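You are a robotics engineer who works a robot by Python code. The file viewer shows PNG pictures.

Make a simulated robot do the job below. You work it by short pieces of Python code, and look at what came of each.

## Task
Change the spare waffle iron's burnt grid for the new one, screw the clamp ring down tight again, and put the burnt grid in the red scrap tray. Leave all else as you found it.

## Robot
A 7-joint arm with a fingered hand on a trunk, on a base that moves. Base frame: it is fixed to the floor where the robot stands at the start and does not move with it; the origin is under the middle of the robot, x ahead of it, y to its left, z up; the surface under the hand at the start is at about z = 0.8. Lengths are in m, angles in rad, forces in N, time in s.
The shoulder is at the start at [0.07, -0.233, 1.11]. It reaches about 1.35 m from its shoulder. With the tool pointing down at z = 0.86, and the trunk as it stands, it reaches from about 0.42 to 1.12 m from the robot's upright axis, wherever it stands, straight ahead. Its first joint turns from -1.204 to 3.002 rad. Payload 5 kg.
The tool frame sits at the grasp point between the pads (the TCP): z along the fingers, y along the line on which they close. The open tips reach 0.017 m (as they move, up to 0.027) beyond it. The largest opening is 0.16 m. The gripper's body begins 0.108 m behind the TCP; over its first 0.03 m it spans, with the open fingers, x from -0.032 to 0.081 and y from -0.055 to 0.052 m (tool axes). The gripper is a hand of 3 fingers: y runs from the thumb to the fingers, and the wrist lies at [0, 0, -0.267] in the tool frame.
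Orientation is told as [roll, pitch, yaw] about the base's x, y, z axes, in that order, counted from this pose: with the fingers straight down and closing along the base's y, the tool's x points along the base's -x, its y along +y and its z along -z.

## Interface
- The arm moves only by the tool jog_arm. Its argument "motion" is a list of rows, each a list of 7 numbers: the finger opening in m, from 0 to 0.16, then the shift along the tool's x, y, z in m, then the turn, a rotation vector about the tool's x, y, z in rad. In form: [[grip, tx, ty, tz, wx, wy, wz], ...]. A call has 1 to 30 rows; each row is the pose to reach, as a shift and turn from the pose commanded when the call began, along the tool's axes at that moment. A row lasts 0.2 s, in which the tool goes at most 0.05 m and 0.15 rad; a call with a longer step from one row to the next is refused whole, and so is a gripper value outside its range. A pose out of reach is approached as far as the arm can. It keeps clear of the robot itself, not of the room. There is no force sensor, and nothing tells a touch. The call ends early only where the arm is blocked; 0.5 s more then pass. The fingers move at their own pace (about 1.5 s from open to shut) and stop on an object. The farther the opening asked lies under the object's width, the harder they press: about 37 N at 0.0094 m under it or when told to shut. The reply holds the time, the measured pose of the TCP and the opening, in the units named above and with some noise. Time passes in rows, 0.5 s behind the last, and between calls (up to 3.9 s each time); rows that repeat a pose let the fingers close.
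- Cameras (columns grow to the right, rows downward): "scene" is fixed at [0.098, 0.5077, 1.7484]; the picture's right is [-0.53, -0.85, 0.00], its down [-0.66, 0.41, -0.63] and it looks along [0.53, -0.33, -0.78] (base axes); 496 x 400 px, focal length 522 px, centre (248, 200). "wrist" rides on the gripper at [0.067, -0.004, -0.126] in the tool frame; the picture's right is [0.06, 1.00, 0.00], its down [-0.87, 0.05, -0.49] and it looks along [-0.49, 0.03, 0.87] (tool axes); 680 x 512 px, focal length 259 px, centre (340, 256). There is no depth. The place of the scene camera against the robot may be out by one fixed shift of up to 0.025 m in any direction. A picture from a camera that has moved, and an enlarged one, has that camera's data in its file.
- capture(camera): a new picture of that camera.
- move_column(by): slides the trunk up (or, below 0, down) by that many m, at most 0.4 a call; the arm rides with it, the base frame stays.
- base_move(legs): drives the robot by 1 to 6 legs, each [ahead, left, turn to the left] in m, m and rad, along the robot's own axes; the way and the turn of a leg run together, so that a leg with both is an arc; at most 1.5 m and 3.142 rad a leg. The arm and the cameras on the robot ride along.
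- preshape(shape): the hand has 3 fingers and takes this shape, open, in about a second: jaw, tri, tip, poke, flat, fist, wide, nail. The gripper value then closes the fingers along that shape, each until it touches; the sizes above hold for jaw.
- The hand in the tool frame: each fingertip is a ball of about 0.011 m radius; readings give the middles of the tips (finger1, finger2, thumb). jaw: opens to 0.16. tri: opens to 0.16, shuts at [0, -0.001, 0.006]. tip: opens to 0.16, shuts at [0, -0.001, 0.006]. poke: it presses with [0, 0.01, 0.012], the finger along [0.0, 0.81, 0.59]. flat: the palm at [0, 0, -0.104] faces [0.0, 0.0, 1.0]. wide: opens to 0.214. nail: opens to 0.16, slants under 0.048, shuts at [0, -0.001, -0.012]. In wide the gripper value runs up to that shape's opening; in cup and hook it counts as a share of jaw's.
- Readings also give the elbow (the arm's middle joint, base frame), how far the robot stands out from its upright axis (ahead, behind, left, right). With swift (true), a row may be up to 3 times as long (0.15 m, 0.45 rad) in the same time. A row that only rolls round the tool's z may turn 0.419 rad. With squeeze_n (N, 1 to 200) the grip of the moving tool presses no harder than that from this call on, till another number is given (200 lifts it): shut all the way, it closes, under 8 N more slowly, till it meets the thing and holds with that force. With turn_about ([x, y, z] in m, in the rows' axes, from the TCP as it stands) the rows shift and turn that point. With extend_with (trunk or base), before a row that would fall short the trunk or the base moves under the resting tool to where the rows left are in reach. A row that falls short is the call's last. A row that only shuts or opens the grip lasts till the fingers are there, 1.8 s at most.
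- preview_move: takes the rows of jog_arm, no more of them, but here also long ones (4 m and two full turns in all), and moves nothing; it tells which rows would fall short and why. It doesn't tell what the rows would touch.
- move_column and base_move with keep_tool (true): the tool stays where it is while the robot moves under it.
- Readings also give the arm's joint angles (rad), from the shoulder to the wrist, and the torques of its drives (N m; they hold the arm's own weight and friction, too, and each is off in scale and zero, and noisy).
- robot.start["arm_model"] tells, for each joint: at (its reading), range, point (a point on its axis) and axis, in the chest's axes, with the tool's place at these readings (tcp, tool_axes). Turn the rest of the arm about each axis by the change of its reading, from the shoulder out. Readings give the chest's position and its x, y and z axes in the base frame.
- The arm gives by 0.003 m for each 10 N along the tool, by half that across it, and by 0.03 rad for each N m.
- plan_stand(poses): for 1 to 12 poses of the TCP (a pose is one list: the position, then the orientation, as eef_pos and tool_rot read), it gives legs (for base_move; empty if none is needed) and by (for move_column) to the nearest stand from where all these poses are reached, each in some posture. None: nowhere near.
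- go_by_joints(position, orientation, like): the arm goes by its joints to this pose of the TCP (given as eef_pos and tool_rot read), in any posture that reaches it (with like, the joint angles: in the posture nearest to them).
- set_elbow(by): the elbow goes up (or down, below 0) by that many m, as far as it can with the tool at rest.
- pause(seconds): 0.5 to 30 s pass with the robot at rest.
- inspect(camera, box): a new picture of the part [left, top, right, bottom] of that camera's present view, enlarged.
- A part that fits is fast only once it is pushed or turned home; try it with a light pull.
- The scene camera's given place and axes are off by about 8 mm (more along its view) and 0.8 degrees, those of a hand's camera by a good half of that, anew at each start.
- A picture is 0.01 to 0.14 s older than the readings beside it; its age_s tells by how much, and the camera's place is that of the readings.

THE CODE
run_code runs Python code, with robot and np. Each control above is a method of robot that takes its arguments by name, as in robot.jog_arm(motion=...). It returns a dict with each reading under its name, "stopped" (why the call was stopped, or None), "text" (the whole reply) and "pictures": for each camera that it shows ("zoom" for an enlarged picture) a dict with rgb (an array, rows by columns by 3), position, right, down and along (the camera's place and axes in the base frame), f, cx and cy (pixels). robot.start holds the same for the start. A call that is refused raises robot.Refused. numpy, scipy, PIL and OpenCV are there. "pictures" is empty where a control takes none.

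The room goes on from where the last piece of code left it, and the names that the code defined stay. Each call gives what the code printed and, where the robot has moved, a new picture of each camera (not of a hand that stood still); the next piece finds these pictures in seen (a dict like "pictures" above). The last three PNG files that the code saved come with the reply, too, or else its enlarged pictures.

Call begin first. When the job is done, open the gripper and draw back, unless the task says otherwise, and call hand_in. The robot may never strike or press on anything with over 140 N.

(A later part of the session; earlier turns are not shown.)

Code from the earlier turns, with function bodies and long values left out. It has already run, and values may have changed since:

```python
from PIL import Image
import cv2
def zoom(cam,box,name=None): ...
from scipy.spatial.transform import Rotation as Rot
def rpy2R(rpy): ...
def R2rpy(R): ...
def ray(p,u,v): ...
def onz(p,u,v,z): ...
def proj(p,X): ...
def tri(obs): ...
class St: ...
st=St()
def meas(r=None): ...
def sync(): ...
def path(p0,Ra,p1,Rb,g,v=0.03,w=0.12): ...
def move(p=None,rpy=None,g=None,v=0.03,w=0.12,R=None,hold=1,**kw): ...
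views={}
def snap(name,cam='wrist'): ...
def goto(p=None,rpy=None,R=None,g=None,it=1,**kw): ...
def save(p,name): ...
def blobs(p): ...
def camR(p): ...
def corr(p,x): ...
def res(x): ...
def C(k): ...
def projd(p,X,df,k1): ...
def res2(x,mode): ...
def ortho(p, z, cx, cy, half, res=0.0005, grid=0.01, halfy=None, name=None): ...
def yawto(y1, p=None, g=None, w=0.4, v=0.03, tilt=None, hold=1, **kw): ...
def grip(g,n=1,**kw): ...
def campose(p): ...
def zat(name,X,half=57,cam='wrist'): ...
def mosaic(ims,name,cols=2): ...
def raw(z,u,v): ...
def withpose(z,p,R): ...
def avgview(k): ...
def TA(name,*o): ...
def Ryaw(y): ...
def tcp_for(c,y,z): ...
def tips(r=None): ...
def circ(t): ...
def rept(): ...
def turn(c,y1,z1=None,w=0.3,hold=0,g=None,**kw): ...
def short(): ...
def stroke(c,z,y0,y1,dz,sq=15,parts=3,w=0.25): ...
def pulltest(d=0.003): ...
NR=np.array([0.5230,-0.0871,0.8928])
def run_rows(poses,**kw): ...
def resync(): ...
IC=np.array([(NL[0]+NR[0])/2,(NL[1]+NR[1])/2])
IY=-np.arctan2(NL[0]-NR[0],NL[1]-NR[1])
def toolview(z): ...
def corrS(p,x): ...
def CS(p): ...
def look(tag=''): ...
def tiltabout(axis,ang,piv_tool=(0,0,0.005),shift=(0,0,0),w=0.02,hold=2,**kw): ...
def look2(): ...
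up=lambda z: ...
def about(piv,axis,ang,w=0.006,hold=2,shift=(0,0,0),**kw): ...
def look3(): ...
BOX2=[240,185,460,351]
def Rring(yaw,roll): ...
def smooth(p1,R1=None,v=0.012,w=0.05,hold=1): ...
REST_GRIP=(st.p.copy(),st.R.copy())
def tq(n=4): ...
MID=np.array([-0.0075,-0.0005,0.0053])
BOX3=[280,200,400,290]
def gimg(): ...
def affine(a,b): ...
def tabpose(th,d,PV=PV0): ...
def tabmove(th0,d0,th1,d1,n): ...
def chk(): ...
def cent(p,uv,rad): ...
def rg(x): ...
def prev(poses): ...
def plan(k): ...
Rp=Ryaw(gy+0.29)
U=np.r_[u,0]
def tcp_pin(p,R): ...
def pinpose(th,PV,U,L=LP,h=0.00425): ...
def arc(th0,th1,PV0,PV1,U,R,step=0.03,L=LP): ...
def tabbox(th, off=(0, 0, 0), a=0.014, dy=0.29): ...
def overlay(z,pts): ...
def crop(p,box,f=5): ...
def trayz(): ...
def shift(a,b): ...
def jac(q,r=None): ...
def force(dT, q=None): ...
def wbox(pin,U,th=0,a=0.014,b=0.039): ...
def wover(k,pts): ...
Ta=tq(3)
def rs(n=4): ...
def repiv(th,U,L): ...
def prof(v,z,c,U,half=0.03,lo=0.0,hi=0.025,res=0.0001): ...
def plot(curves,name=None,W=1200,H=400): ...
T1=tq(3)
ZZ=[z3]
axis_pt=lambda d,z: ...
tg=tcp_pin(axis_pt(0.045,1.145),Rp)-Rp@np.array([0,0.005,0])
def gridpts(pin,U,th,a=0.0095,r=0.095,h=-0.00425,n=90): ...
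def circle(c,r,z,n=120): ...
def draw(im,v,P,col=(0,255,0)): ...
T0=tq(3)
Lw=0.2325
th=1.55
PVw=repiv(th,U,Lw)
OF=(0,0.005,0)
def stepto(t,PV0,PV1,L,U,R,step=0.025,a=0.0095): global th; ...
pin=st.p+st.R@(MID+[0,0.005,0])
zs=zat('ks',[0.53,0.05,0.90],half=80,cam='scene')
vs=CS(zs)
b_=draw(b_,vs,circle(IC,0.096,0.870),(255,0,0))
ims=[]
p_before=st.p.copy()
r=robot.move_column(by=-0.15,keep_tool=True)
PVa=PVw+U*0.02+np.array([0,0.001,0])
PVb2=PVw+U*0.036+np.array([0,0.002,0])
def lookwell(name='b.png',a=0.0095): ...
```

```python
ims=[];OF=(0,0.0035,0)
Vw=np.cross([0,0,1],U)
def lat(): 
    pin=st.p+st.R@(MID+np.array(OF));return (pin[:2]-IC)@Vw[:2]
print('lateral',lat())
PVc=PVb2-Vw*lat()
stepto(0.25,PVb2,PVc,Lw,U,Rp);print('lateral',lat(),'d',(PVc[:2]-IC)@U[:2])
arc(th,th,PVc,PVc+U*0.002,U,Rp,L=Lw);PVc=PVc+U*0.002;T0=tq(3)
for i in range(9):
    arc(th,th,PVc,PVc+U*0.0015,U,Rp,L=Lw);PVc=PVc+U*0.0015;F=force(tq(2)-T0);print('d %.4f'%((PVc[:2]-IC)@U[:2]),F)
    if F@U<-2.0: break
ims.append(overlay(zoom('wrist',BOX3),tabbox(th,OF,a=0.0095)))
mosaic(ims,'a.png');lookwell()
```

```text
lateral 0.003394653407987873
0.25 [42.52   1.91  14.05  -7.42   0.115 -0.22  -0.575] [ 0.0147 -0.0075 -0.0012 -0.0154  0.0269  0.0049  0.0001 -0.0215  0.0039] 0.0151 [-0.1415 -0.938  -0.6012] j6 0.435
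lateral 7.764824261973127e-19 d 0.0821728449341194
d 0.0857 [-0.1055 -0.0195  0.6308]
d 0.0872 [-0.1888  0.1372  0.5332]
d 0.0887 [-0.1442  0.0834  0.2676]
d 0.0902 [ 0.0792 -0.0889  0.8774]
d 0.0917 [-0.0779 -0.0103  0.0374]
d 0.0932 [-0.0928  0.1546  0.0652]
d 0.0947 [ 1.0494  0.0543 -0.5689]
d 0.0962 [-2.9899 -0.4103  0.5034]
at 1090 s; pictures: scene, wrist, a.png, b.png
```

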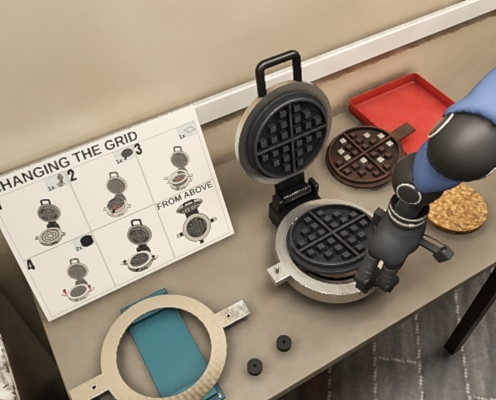

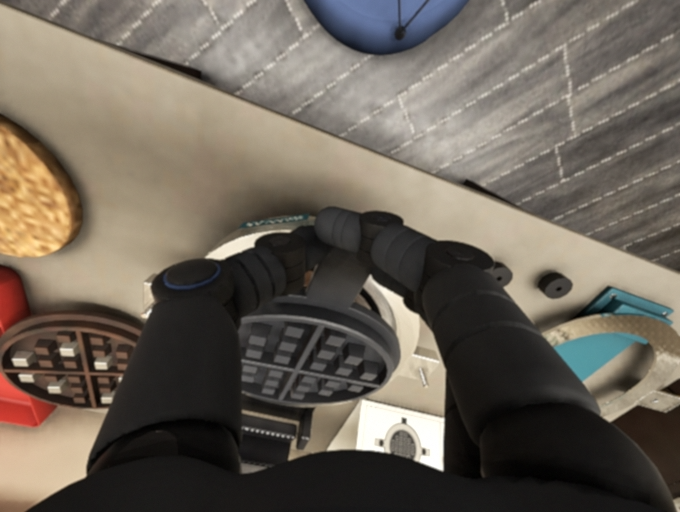

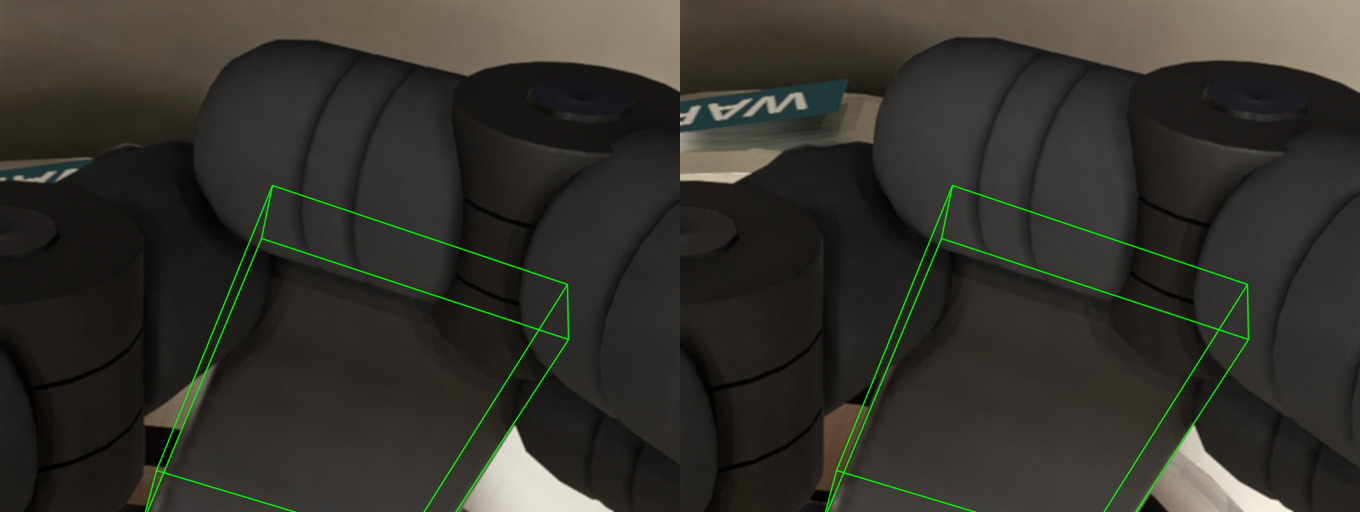

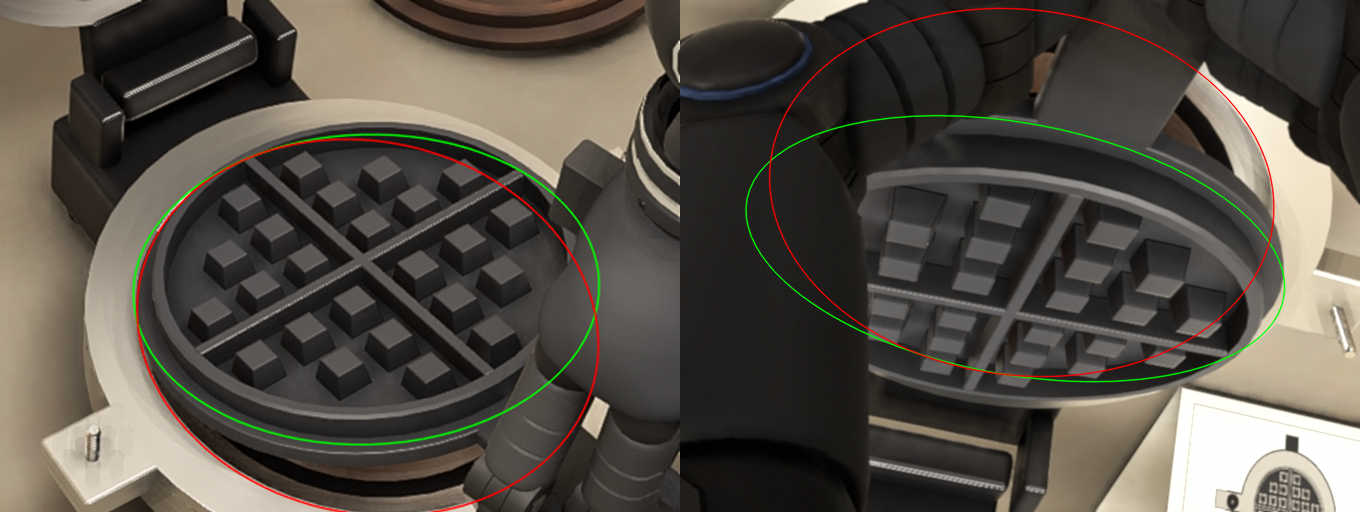

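```python
ims=[];PVd=PVc-U*0.0005
for t in (0.17,0.10,0.06):
    T=stepto(t,PVc,PVd,Lw,U,Rp,step=0.015);PVc=PVd;print('   F',force(T-T0))
zn=zat('notch',[0.425,0.0515,0.868],half=57);ims.append(zn['rgb'])
mosaic(ims,'a.png');lookwell()
```

```text
0.17 [43.775  2.005 14.625 -7.85   0.195 -0.95  -0.625] [ 0.015  -0.0066 -0.0003 -0.0154  0.0269  0.0049  0.0001 -0.0215  0.0039] 0.0147 [-0.9294  0.0112 -0.4855] j6 0.401
   F [-1.1878 -1.0047 -0.344 ]
0.1 [43.705  1.395 14.84  -5.31   0.48   0.155 -0.695] [ 0.015  -0.0066 -0.0003 -0.0154  0.0269  0.0049  0.0001 -0.0215  0.0039] 0.0149 [-0.4455 -0.2555 -1.0019] j6 0.367
   F [ 3.0256 -0.0102 -1.1324]
0.06 [43.57   1.695 14.89  -4.805  0.51   0.375 -0.66 ] [ 0.015  -0.0066 -0.0003 -0.0154  0.0269  0.0049  0.0001 -0.0215  0.0039] 0.0149 [-1.2333 -0.4799 -0.2459] j6 0.347
   F [ 3.818   0.3106 -1.5531]
at 1097 s; pictures: scene, wrist, a.png, b.png
```

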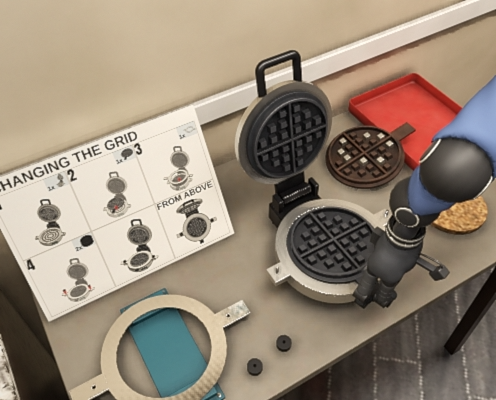

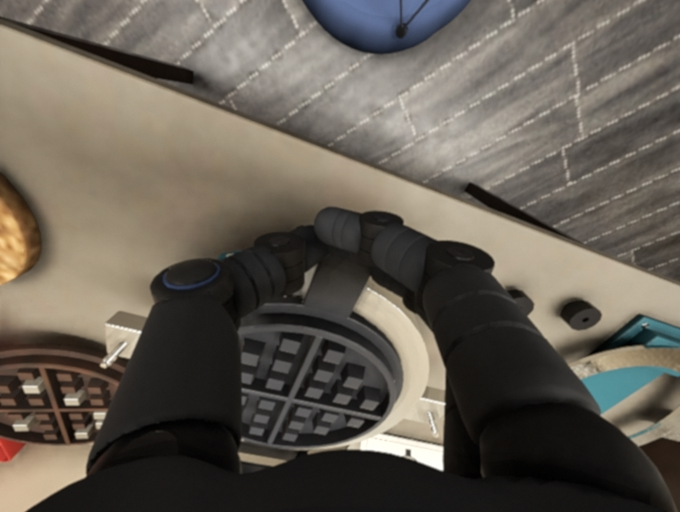

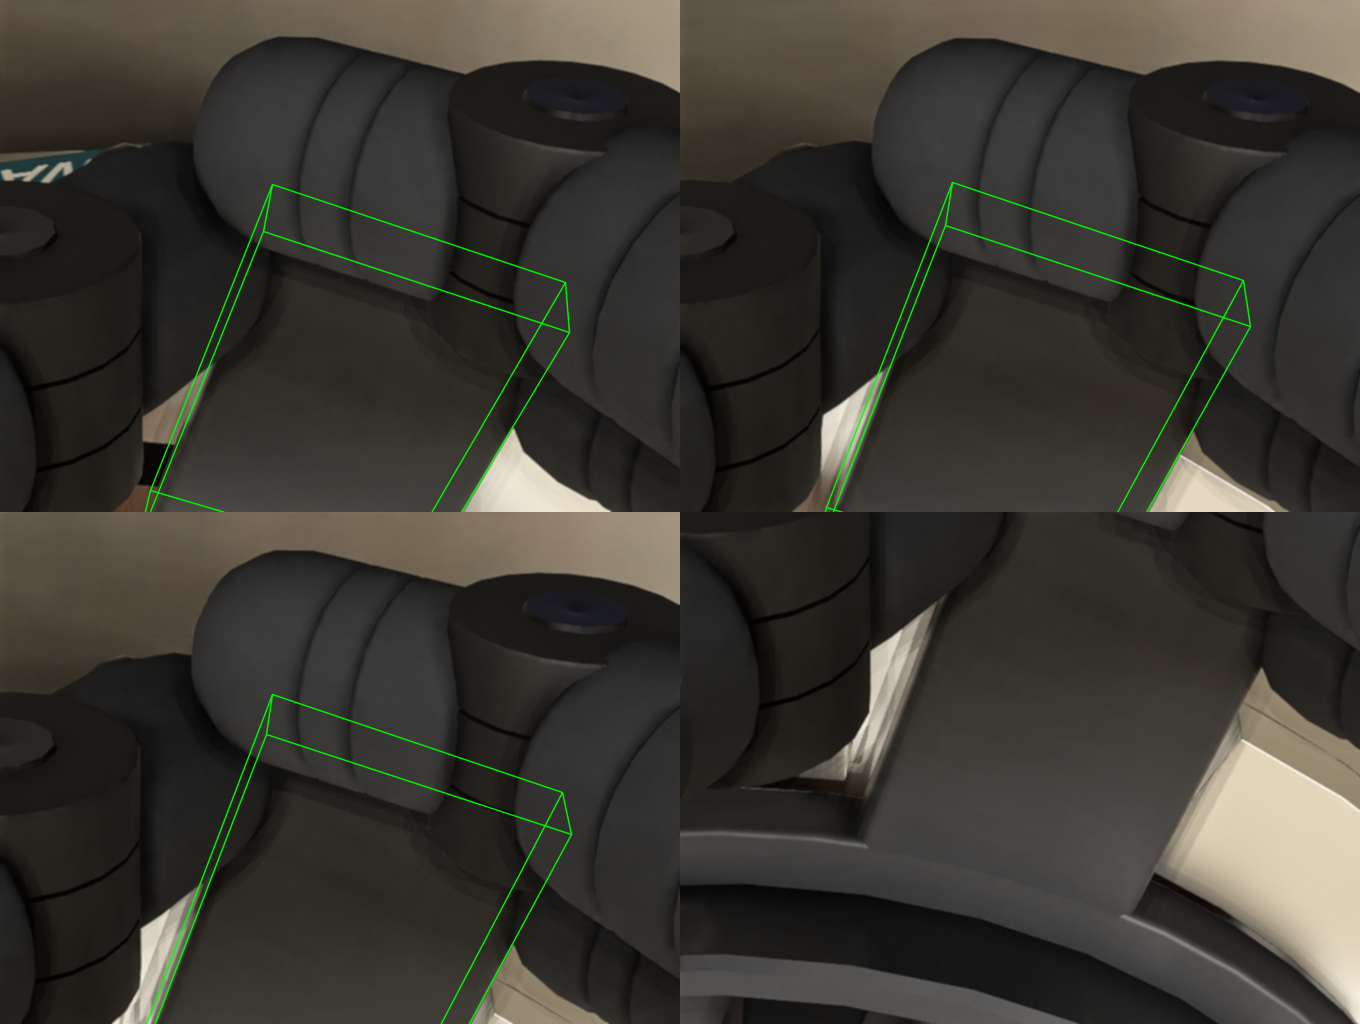

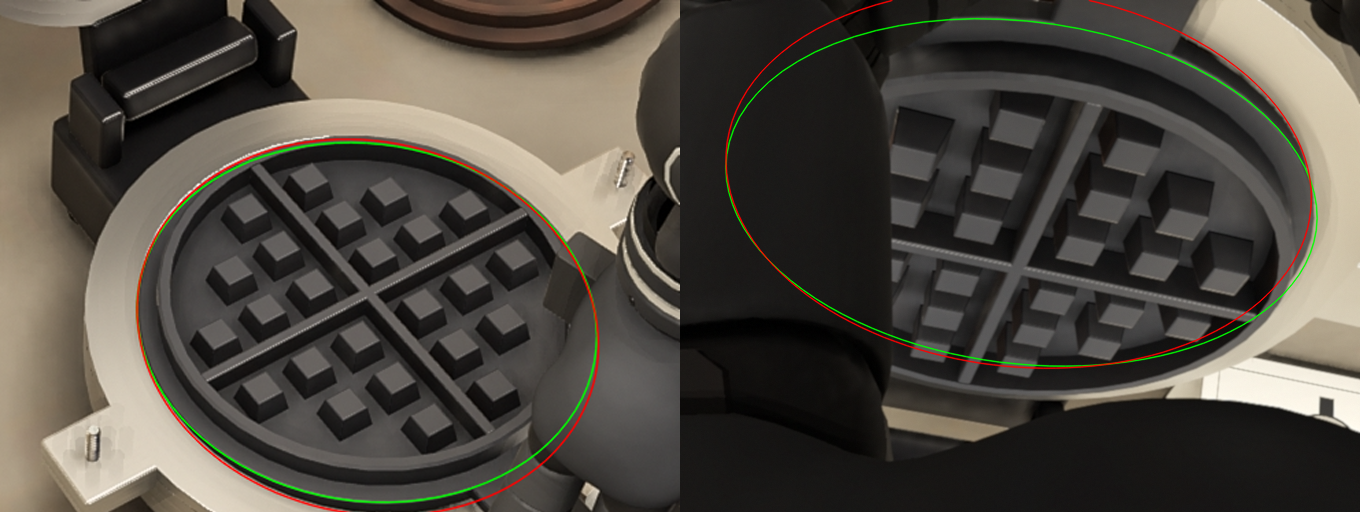

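```python
ims=[];Tq=tq(3)
for i in range(2):
    arc(th,th,PVc,PVc+U*0.0005,U,Rp,L=Lw);PVc=PVc+U*0.0005;T=tq(2);print(force(T-Tq))
Tq=T
for t in (0.048,0.038,0.028,0.018,0.01,0.003,-0.003):
    arc(th,t,PVc,PVc,U,Rp,step=0.005,L=Lw);th=t;F=force(tq(2)-Tq);print(t,st.p,F)
    if t in (0.038,0.018): ims.append(zat('notch',[0.425,0.0515,0.868],half=57)['rgb'])
    if F[2]>3.0: break
ims.append(zat('notch',[0.425,0.0515,0.868],half=57)['rgb']);ims.append(overlay(zoom('wrist',BOX3),tabbox(th,OF,a=0.0095)))
mosaic(ims,'a.png');lookwell()
```

```text
[-0.2858  0.1526  0.408 ]
[-4.0412 -1.2645  0.6072]
0.048 [0.3831 0.0474 0.8814] [-0.6719 -0.2553 -0.2953]
0.038 [0.383  0.0474 0.879 ] [-0.7565 -0.5944 -0.798 ]
0.028 [0.3829 0.0474 0.8767] [-0.2541  0.3309 -0.3375]
0.018 [0.3828 0.0474 0.8744] [ 1.6549  1.1222 -0.3422]
0.01 [0.3827 0.0474 0.8725] [4.9379 1.365  2.6197]
0.003 [0.3827 0.0474 0.8709] [4.305  0.3419 8.3995]
at 1113 s; pictures: scene, wrist, a.png, b.png
```

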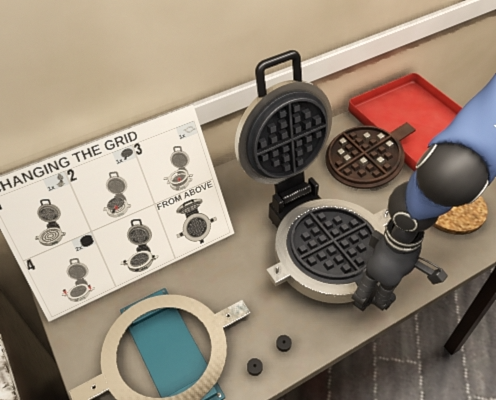

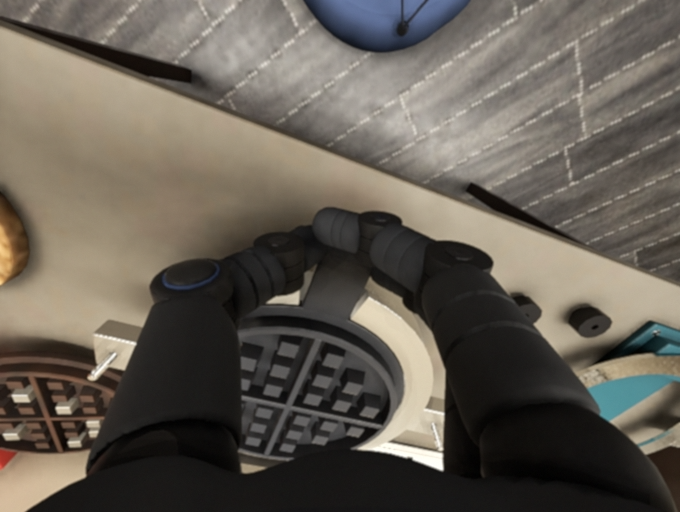

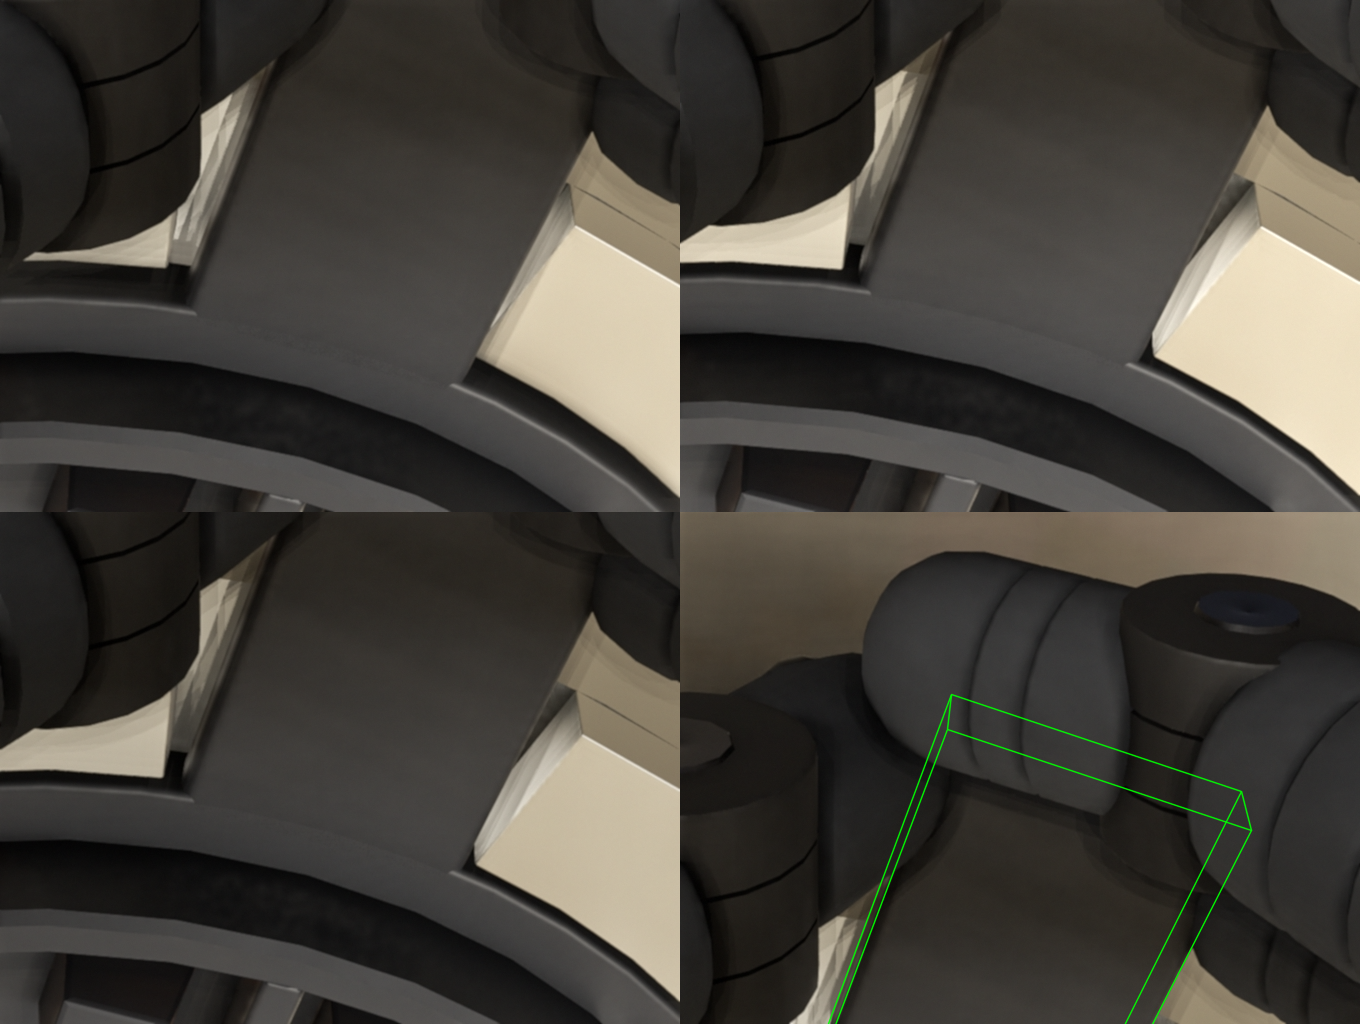

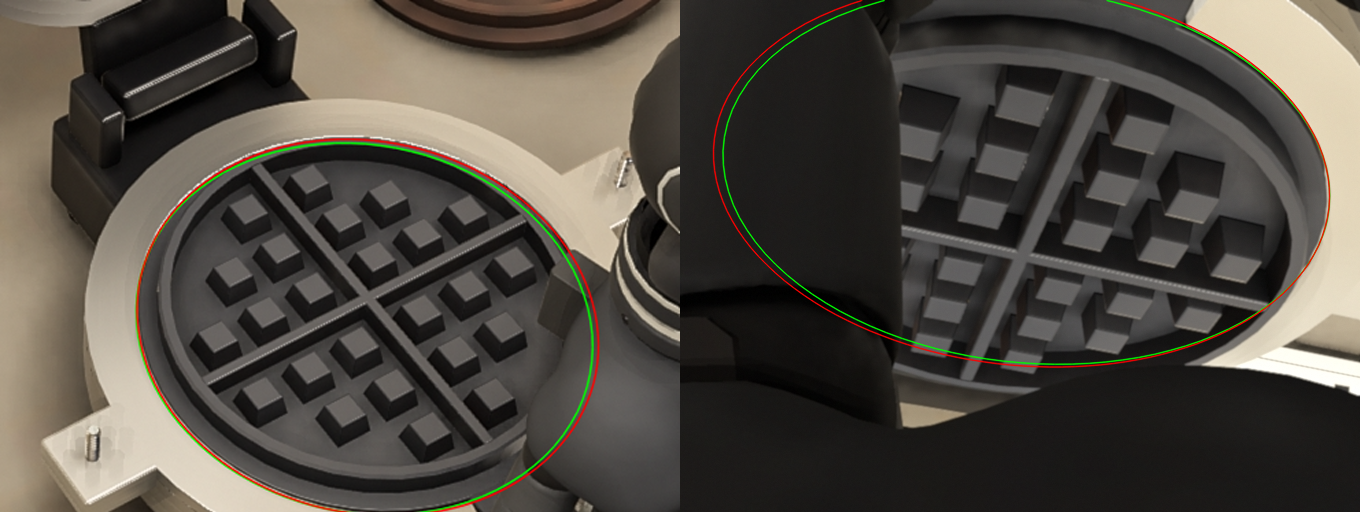

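```python
move(st.p+[0,0,0.0015],v=0.002);grip(0.045,2)
v=views['tb0'];move(v['cmd'][0]+[0,0,0.0005],R=v['cmd'][1],v=0.002,hold=3);print(rs(3),st.p,v['eef'][0])
# same box as the stored view
Wc=robot.capture(camera='wrist')['pictures']['wrist'];sc=v['f']/Wc['f']
l=Wc['cx']-v['cx']/sc;t_=Wc['cy']-v['cy']/sc;box=[int(round(l)),int(round(t_)),int(round(l+680/sc)),int(round(t_+512/sc))];print(box)
z=zoom('wrist',box)
g=lambda im:(255*(im/255.)**0.6).astype(np.uint8)
mosaic([g(v['rgb']),g(z['rgb'])],'a.png')
move(st.p+[0,0,0.06],v=0.015)
move([0.45,0.0,1.0],v=0.03)
zs=zat('ks',[0.51,0.05,0.87],half=70,cam='scene');Image.fromarray(cv2.resize(zs['rgb'],None,fx=2,fy=2,interpolation=cv2.INTER_CUBIC)).save('b.png')
```

```text
[-0.0002 -0.0004 -0.0008] [0.3844 0.0491 0.8718] [0.3844 0.0497 0.873 ]
[262, 198, 422, 318]
at 1120 s; pictures: scene, wrist, a.png, b.png
```

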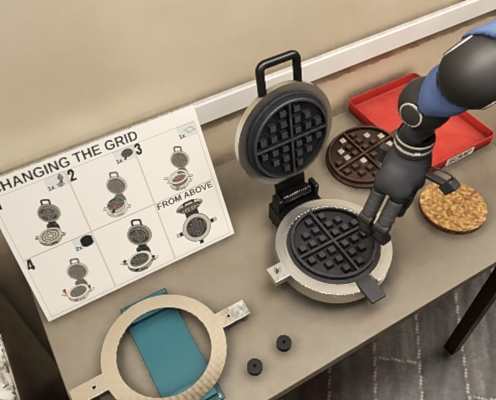

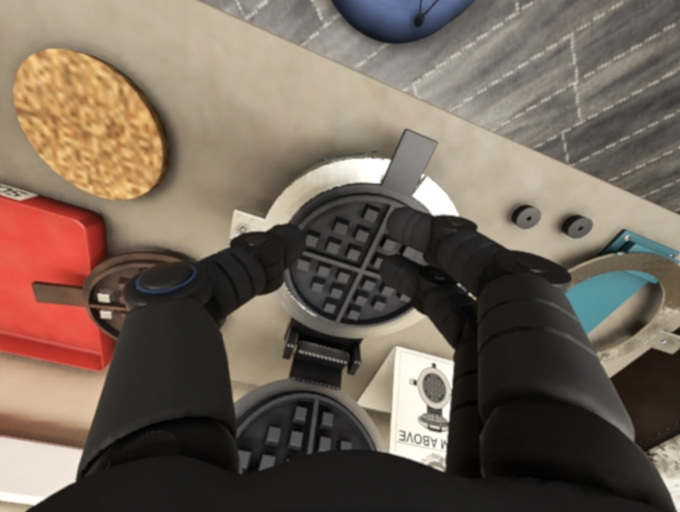

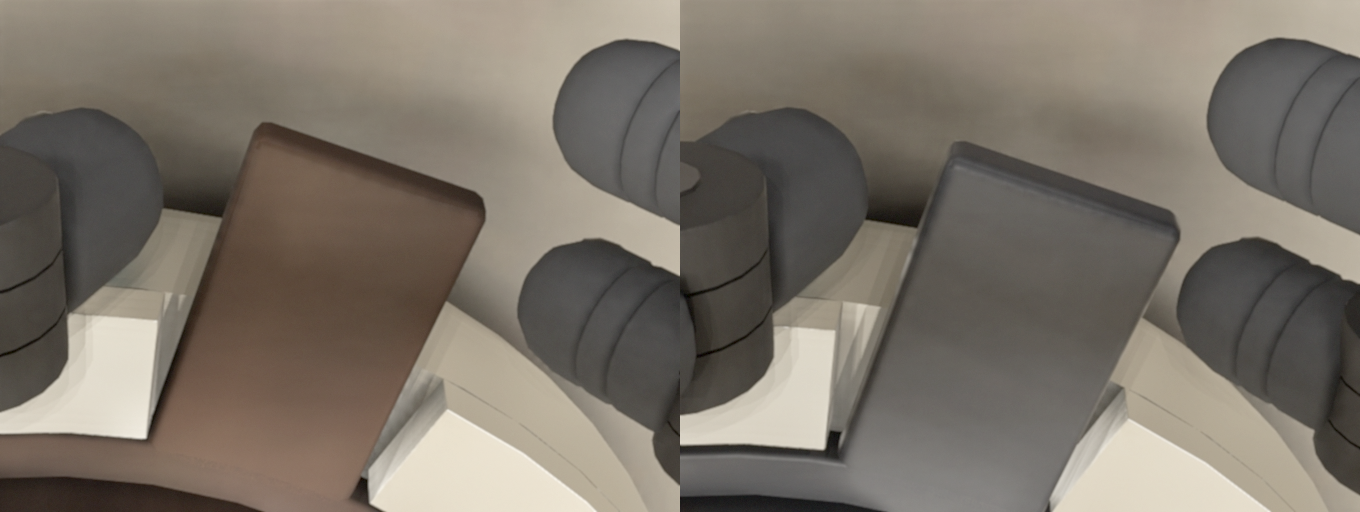

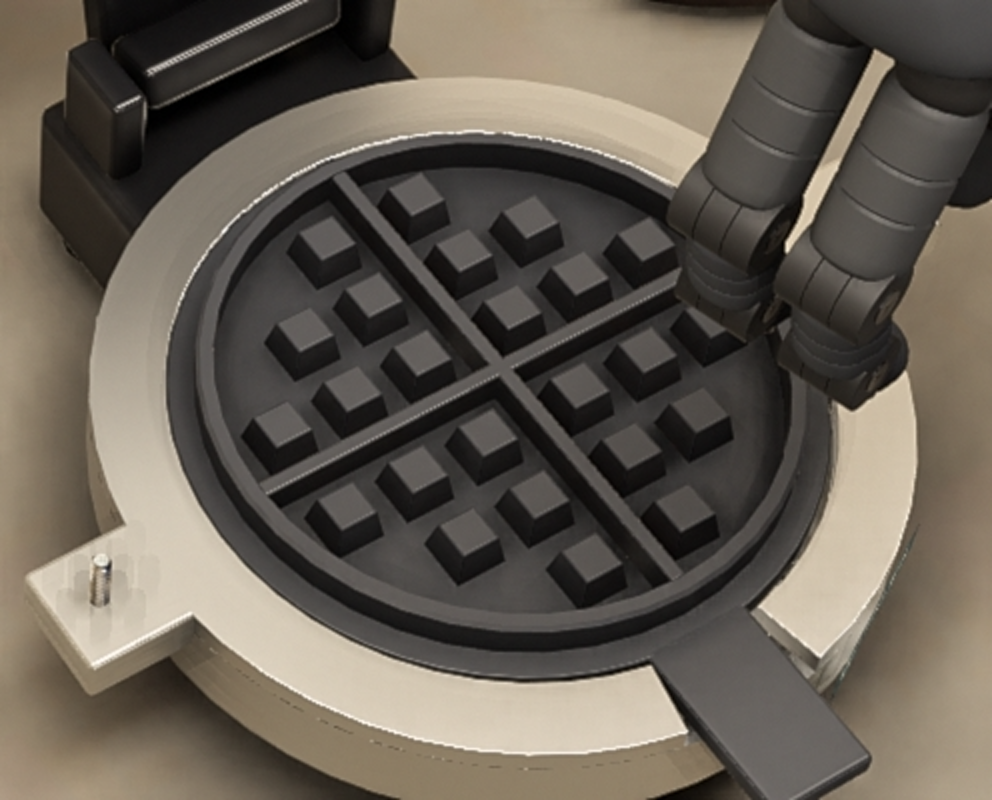

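```python
pR,RR=REST_GRIP;print(pR,R2rpy(RR),BOX2)
print(prev([(np.array([0.48,0.25,1.0]),RR),(pR+[0,0,0.05],RR),(pR,RR)]))
move([0.48,0.25,1.0],R=RR,g=0.11,v=0.035);st.yaw=-0.03
move(pR+[0,0,0.045],v=0.025,hold=2);print(rs(3))
zat('r0',[0.519,0.31,0.825],half=80);save(views['r0'],'a.png')
ortho(avgview('r0'),0.8255,0.52,0.31,0.05,0.00015,0.005,name='b.png')
save(views['rest_grip'],'c.png')
```

```text
[0.5195 0.3101 0.828 ] [-0.002  0.    -0.03 ] [240, 185, 460, 351]
every row is in reach
fingertips at the last pose, as now bent (base frame): [[0.505, 0.343, 0.821], [0.535, 0.343, 0.821], [0.518, 0.276, 0.822]]
[ 0.     -0.0012 -0.0014]
at 1126 s; pictures: scene, wrist, a.png, b.png, c.png
```

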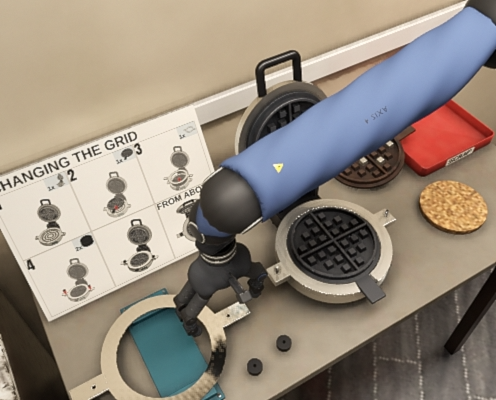

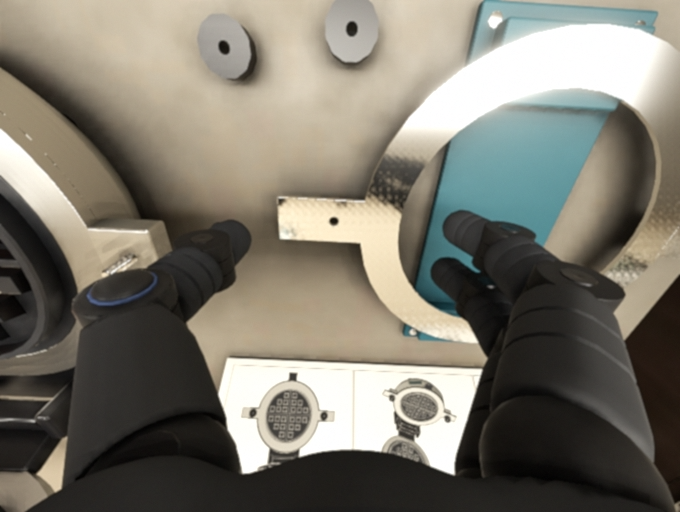

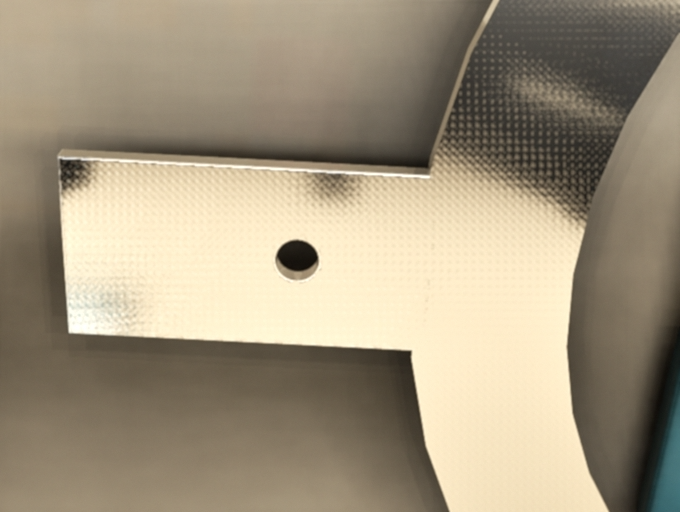

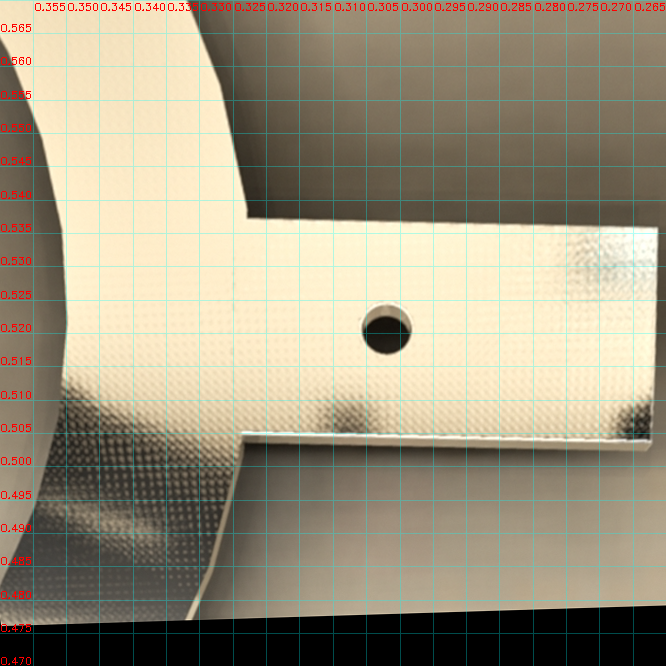

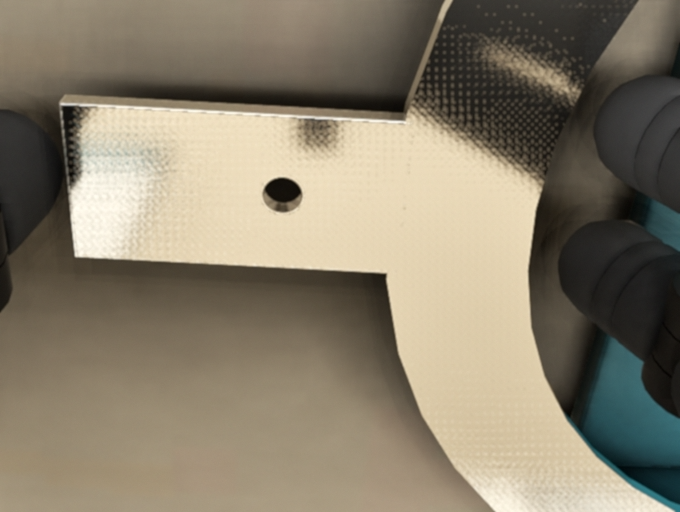

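```python
print(views['rest_grip']['eef'][0],views['rest_grip']['cmd'][0])
for k in ('lg0','lg1','lg2'): print(k,views[k]['eef'][0],views[k]['cmd'][0],views[k]['f'])
tg=np.array([0.5203,0.3060,0.8282])
move(tg+[0,0,0.012],g=0.102,v=0.012,hold=2);print(rs(3));Ta=tq(3)
move(tg,v=0.003,hold=2);print(rs(4));move(tg,v=0.003,hold=2);T1=tq(3);print(force(T1-Ta))
zr=dict(zoom('wrist',BOX2))
def ringover(z,hole_tool,roll=0.0,yaw=0.0):
    # top face outline of the ring in the tool frame
    v=toolview(z);Q=Rot.from_euler('xz',[roll,yaw]).as_matrix();im=z['rgb']
    t=np.linspace(0,2*np.pi,120)
    for c,r in ((0.136,0.0873),(0.136,0.115),(0,0.004)):
        P=np.c_[r*np.cos(t),c+r*np.sin(t),0*t]
        if c: P=P[np.argsort((t-np.pi/2)%(2*np.pi))][25:95]
        im=draw(im,v,P@Q.T+hole_tool)
    P=np.array([[0.016,0.022,0],[0.016,-0.04,0],[-0.016,-0.04,0],[-0.016,0.022,0]])
    return draw(im,v,P@Q.T+hole_tool)
ht=np.array([0,-0.004,0.003])
mosaic([ringover(zr,ht),ringover(views['rest_grip'],ht+[0,-0.004,0]),ringover(views['lg0'],ht),ringover(views['lg2'],ht)],'a.png')
```

```text
Traceback (most recent call last):
  File "code133", line 1, in <module>
    print(views['rest_grip']['eef'][0],views['rest_grip']['cmd'][0])
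          ~~~~~~~~~~~~~~~~~~^^^^^^^
KeyError: 'eef'
at 1126 s; pictures: none, as the robot has not moved
```

```python
for k in ('rest_grip','lg0','lg1','lg2'): print(k,campose(views[k])[0],views[k].get('cmd',[None])[0],views[k]['f'])
tg=np.array([0.5203,0.3060,0.8282])
move(tg+[0,0,0.012],g=0.102,v=0.012,hold=2);print(rs(3));Ta=tq(3)
move(tg,v=0.003,hold=2);print(rs(4));move(tg,v=0.003,hold=2);T1=tq(3);print(force(T1-Ta))
zr=dict(zoom('wrist',BOX2))
def ringover(z,hole_tool,roll=0.0,yaw=0.0):
    # top face outline of the ring in the tool frame
    v=toolview(z);Q=Rot.from_euler('xz',[roll,yaw]).as_matrix();im=z['rgb']
    for c,r,t in ((0.136,0.0873,np.linspace(-2.8,-0.6,60)),(0.136,0.115,np.linspace(-2.8,-0.6,60)),(0,0.004,np.linspace(0,2*np.pi,30))):
        P=np.c_[r*np.cos(t),c+r*np.sin(t),0*t]
        im=draw(im,v,P@Q.T+hole_tool)
    P=np.array([[0.016,0.022,0],[0.016,-0.04,0],[-0.016,-0.04,0],[-0.016,0.022,0]])
    return draw(im,v,P@Q.T+hole_tool)
ht=np.array([0,-0.004,0.003])
mosaic([ringover(zr,ht),ringover(views['rest_grip'],ht+[0,-0.004,0]),ringover(views['lg0'],ht),ringover(views['lg2'],ht)],'a.png')
```

```text
rest_grip [0.5187 0.3098 0.8291] None 799.1
lg0 [ 0.5174 -0.1079  0.8966] [ 0.5192 -0.1083  0.897 ] 676.8
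lg1 [ 0.5178 -0.1086  0.8989] [ 0.5192 -0.1083  0.897 ] 677.6
lg2 [ 0.5175 -0.1086  0.902 ] [ 0.5192 -0.1083  0.901 ] 676.8
[-0.0005  0.0005  0.0016]
[-0.0005  0.001  -0.0026]
[ 0.0236  0.0145 -0.2373]
at 1137 s; pictures: scene, wrist, a.png
```

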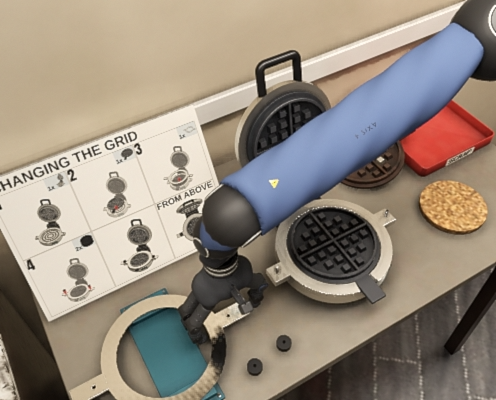

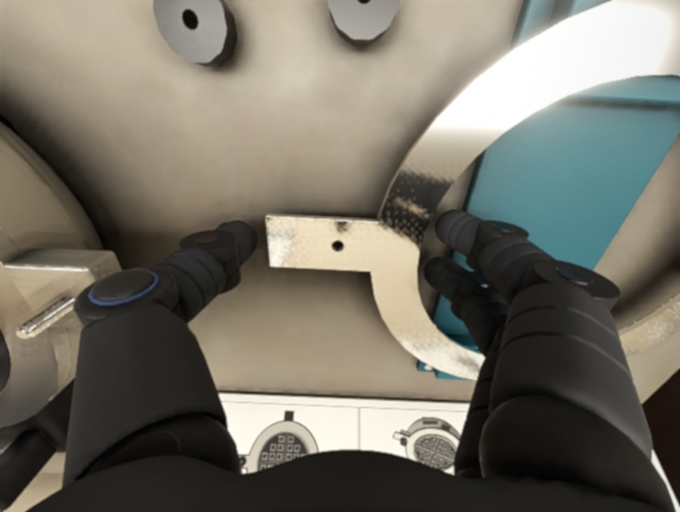

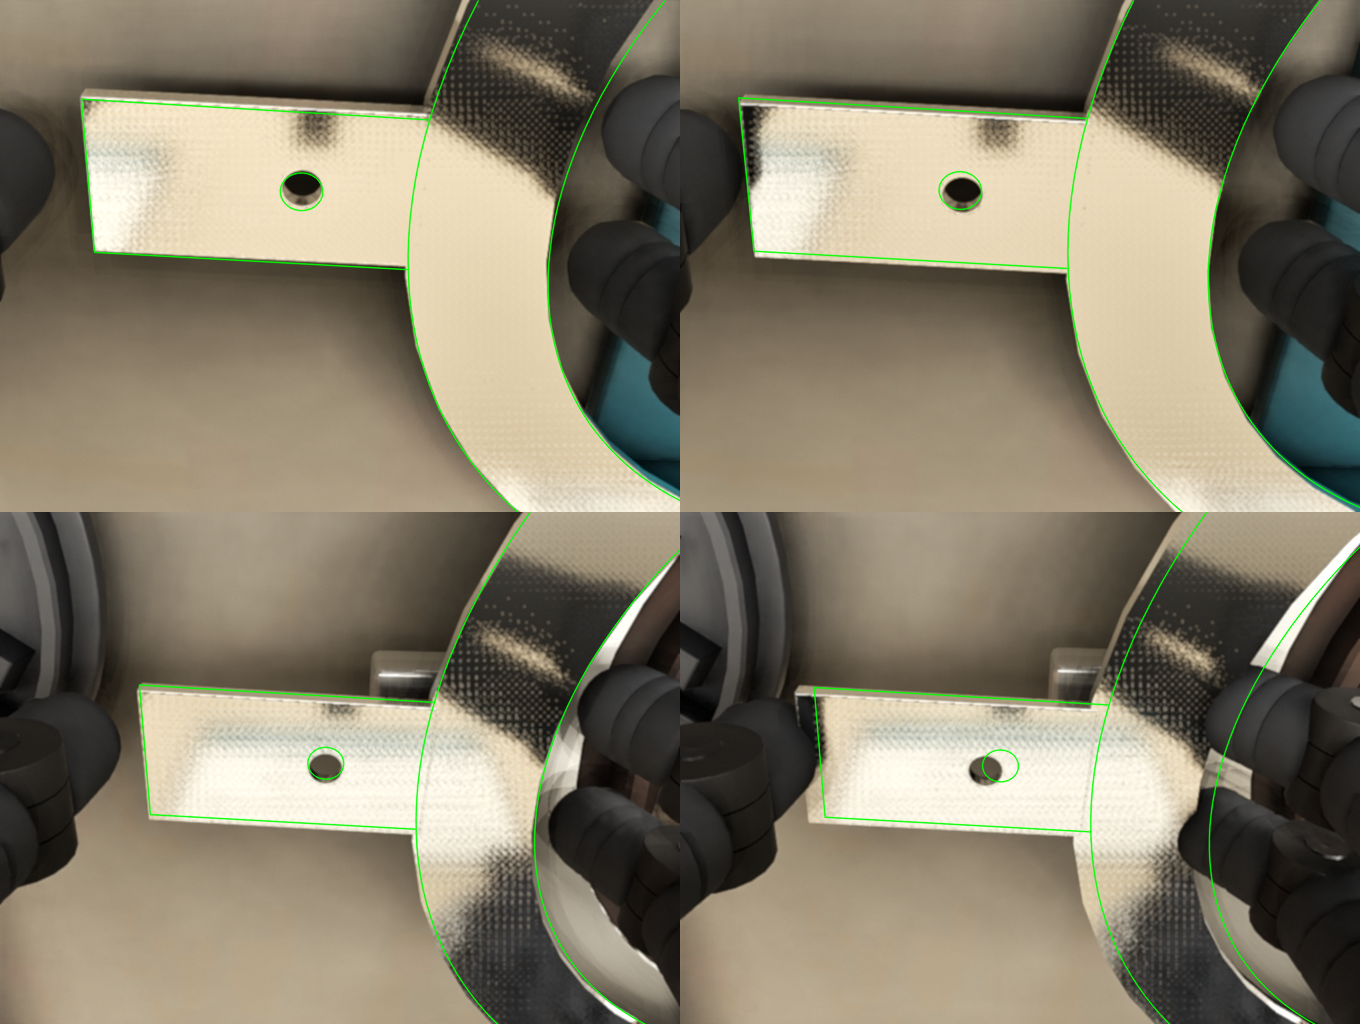

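```python
move(st.p+[-0.0005,0.001,-0.0003],v=0.002,hold=1)
grip(0.0,2,squeeze_n=7.9);z1=dict(zoom('wrist',BOX2));print(tips().ravel())
grip(0.0,3,squeeze_n=30);z2=dict(zoom('wrist',BOX2));print(tips().ravel());T2=tq(3)
s0=zat('ks',[0.525,0.5,0.825],half=60,cam='scene')
move(st.p+[0,0,0.004],v=0.0015,hold=2);z3=dict(zoom('wrist',BOX2));T3=tq(3);print(T3-T1,tips().ravel())
move(st.p+[0,0,0.008],v=0.002,hold=2);z4=dict(zoom('wrist',BOX2));T4=tq(3);print(T4-T1,tips().ravel())
s1=zat('ks',[0.525,0.5,0.825],half=60,cam='scene')
ht=np.array([-0.0003,-0.0075,0.003])
mosaic([ringover(z,ht) for z in (z1,z2,z3,z4)],'a.png');mosaic([s0,s1],'b.png')
```

```text
[ 0.015   0.0503  0.0055 -0.0153  0.0508  0.0061  0.0002 -0.0547  0.0059]
[ 0.015   0.0503  0.0055 -0.0151  0.0502  0.0054 -0.0003 -0.0541  0.0049]
[ 0.95    0.97    1.6933 -0.6     0.22   -0.0567 -0.0033] [ 0.015   0.0503  0.0055 -0.0151  0.0502  0.0054 -0.0003 -0.0541  0.0049]
[ 1.0433  1.08    1.4833 -0.7833  0.27   -0.1333 -0.0633] [ 0.015   0.0503  0.0055 -0.0151  0.0502  0.0054 -0.0003 -0.0541  0.0049]
at 1147 s; pictures: scene, wrist, a.png, b.png
```

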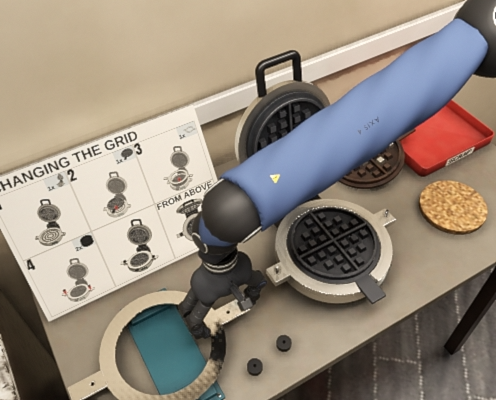

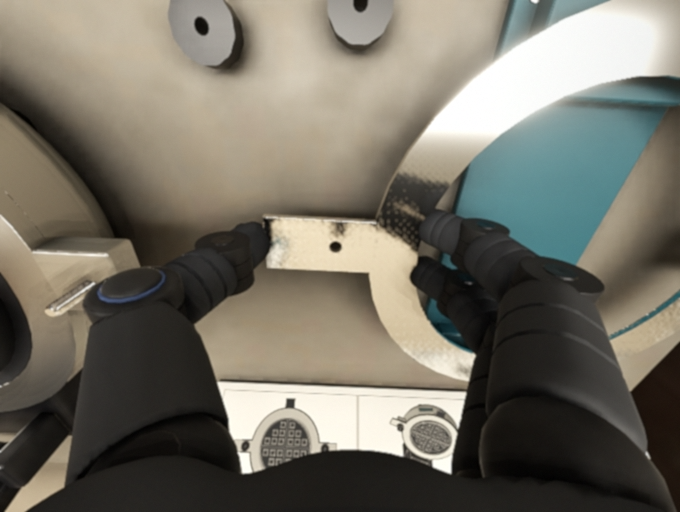

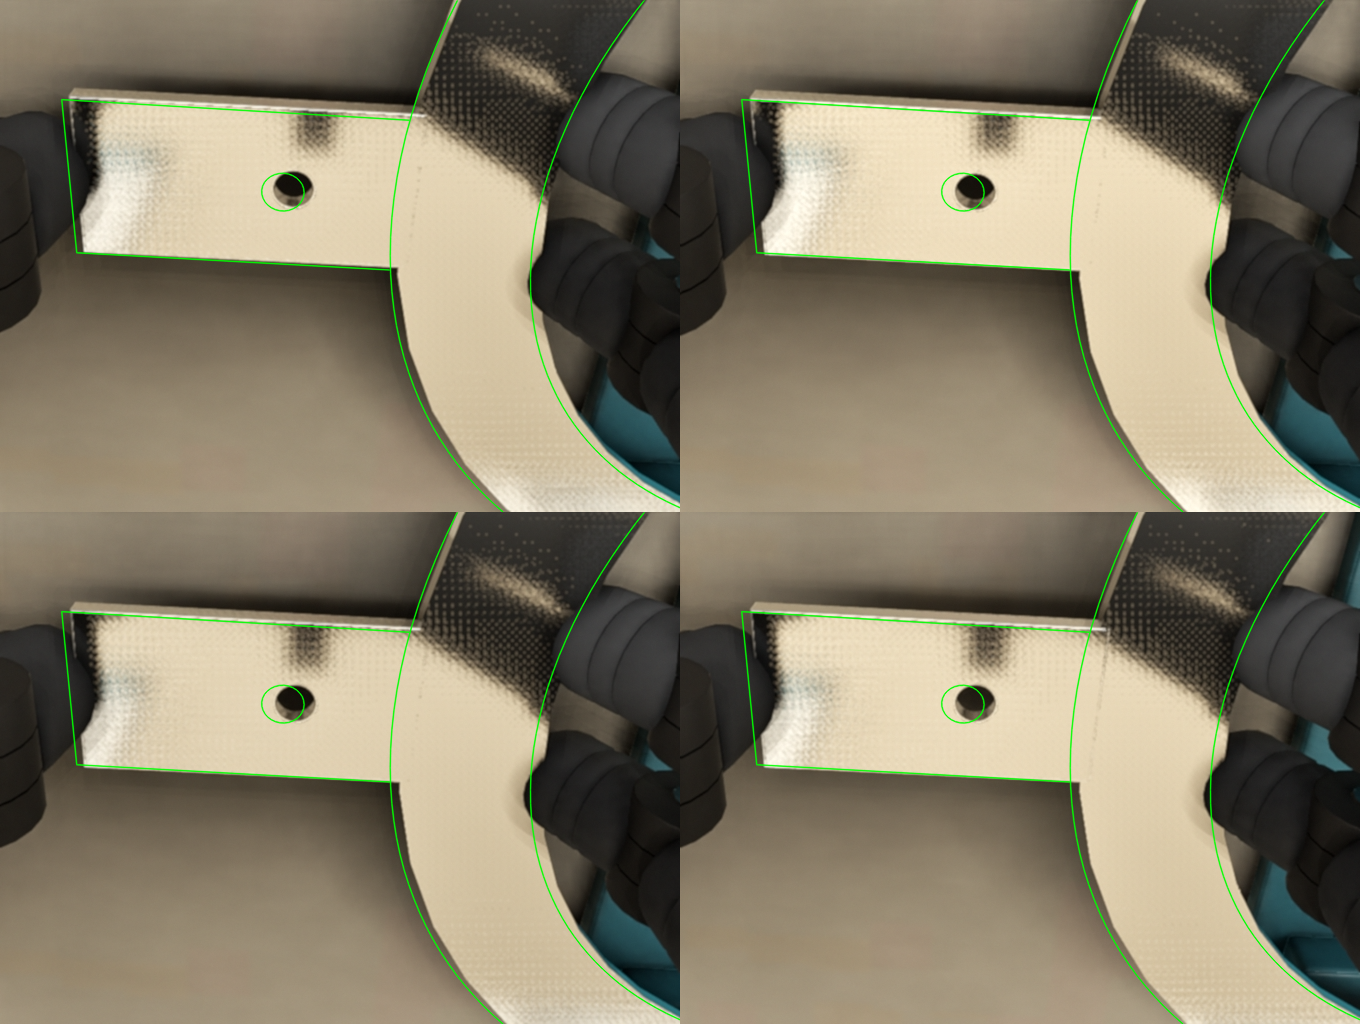

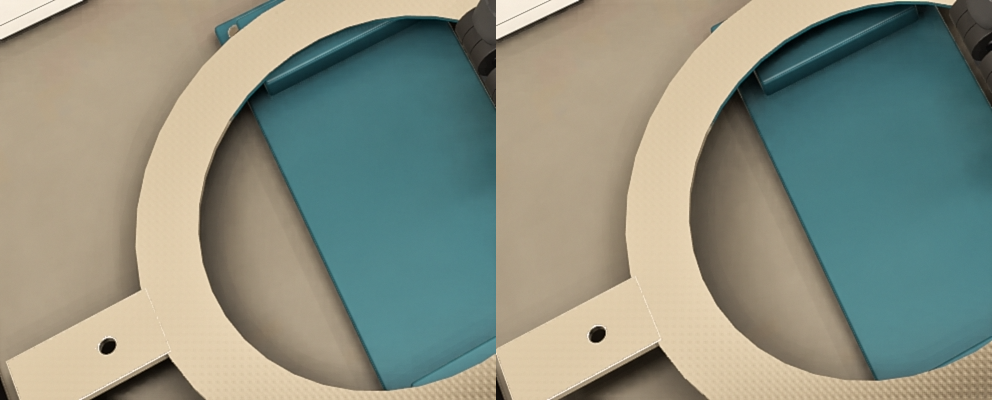

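```python
HT=np.array([0.0,-0.0052,0.003])
def tcp_hole(Hw,R): return np.array(Hw)-R@HT
Rg=Rring(IY,0.0)
print(prev([(st.p+[0,0,0.095],st.R),(tcp_hole([NR[0],NR[1],0.932],Rg),Rg),(tcp_hole([NR[0],NR[1],0.895],Rring(IY,-0.08)),Rring(IY,-0.08))]))
smooth(st.p+[0,0,0.095],st.R,0.008)
smooth(tcp_hole([NR[0],NR[1],0.932],Rg),Rg,0.014);st.yaw=IY
smooth(tcp_hole([NR[0],NR[1],0.918],Rg),Rg,0.004);print(rs(4))
z4=dict(zoom('wrist',BOX2));Image.fromarray(ringover(z4,HT)).save('a.png')
mosaic(look2(),'b.png');print(st.last['joint angles'])
```

```text
every row is in reach
fingertips at the last pose, as now bent (base frame): [[0.51, -0.032, 0.89], [0.54, -0.033, 0.89], [0.522, -0.136, 0.899]]
[0.0002 0.0004 0.0023]
[2.238, 0.476, -2.047, 2.077, -1.169, 0.438, 1.567]
at 1164 s; pictures: scene, wrist, a.png, b.png
```

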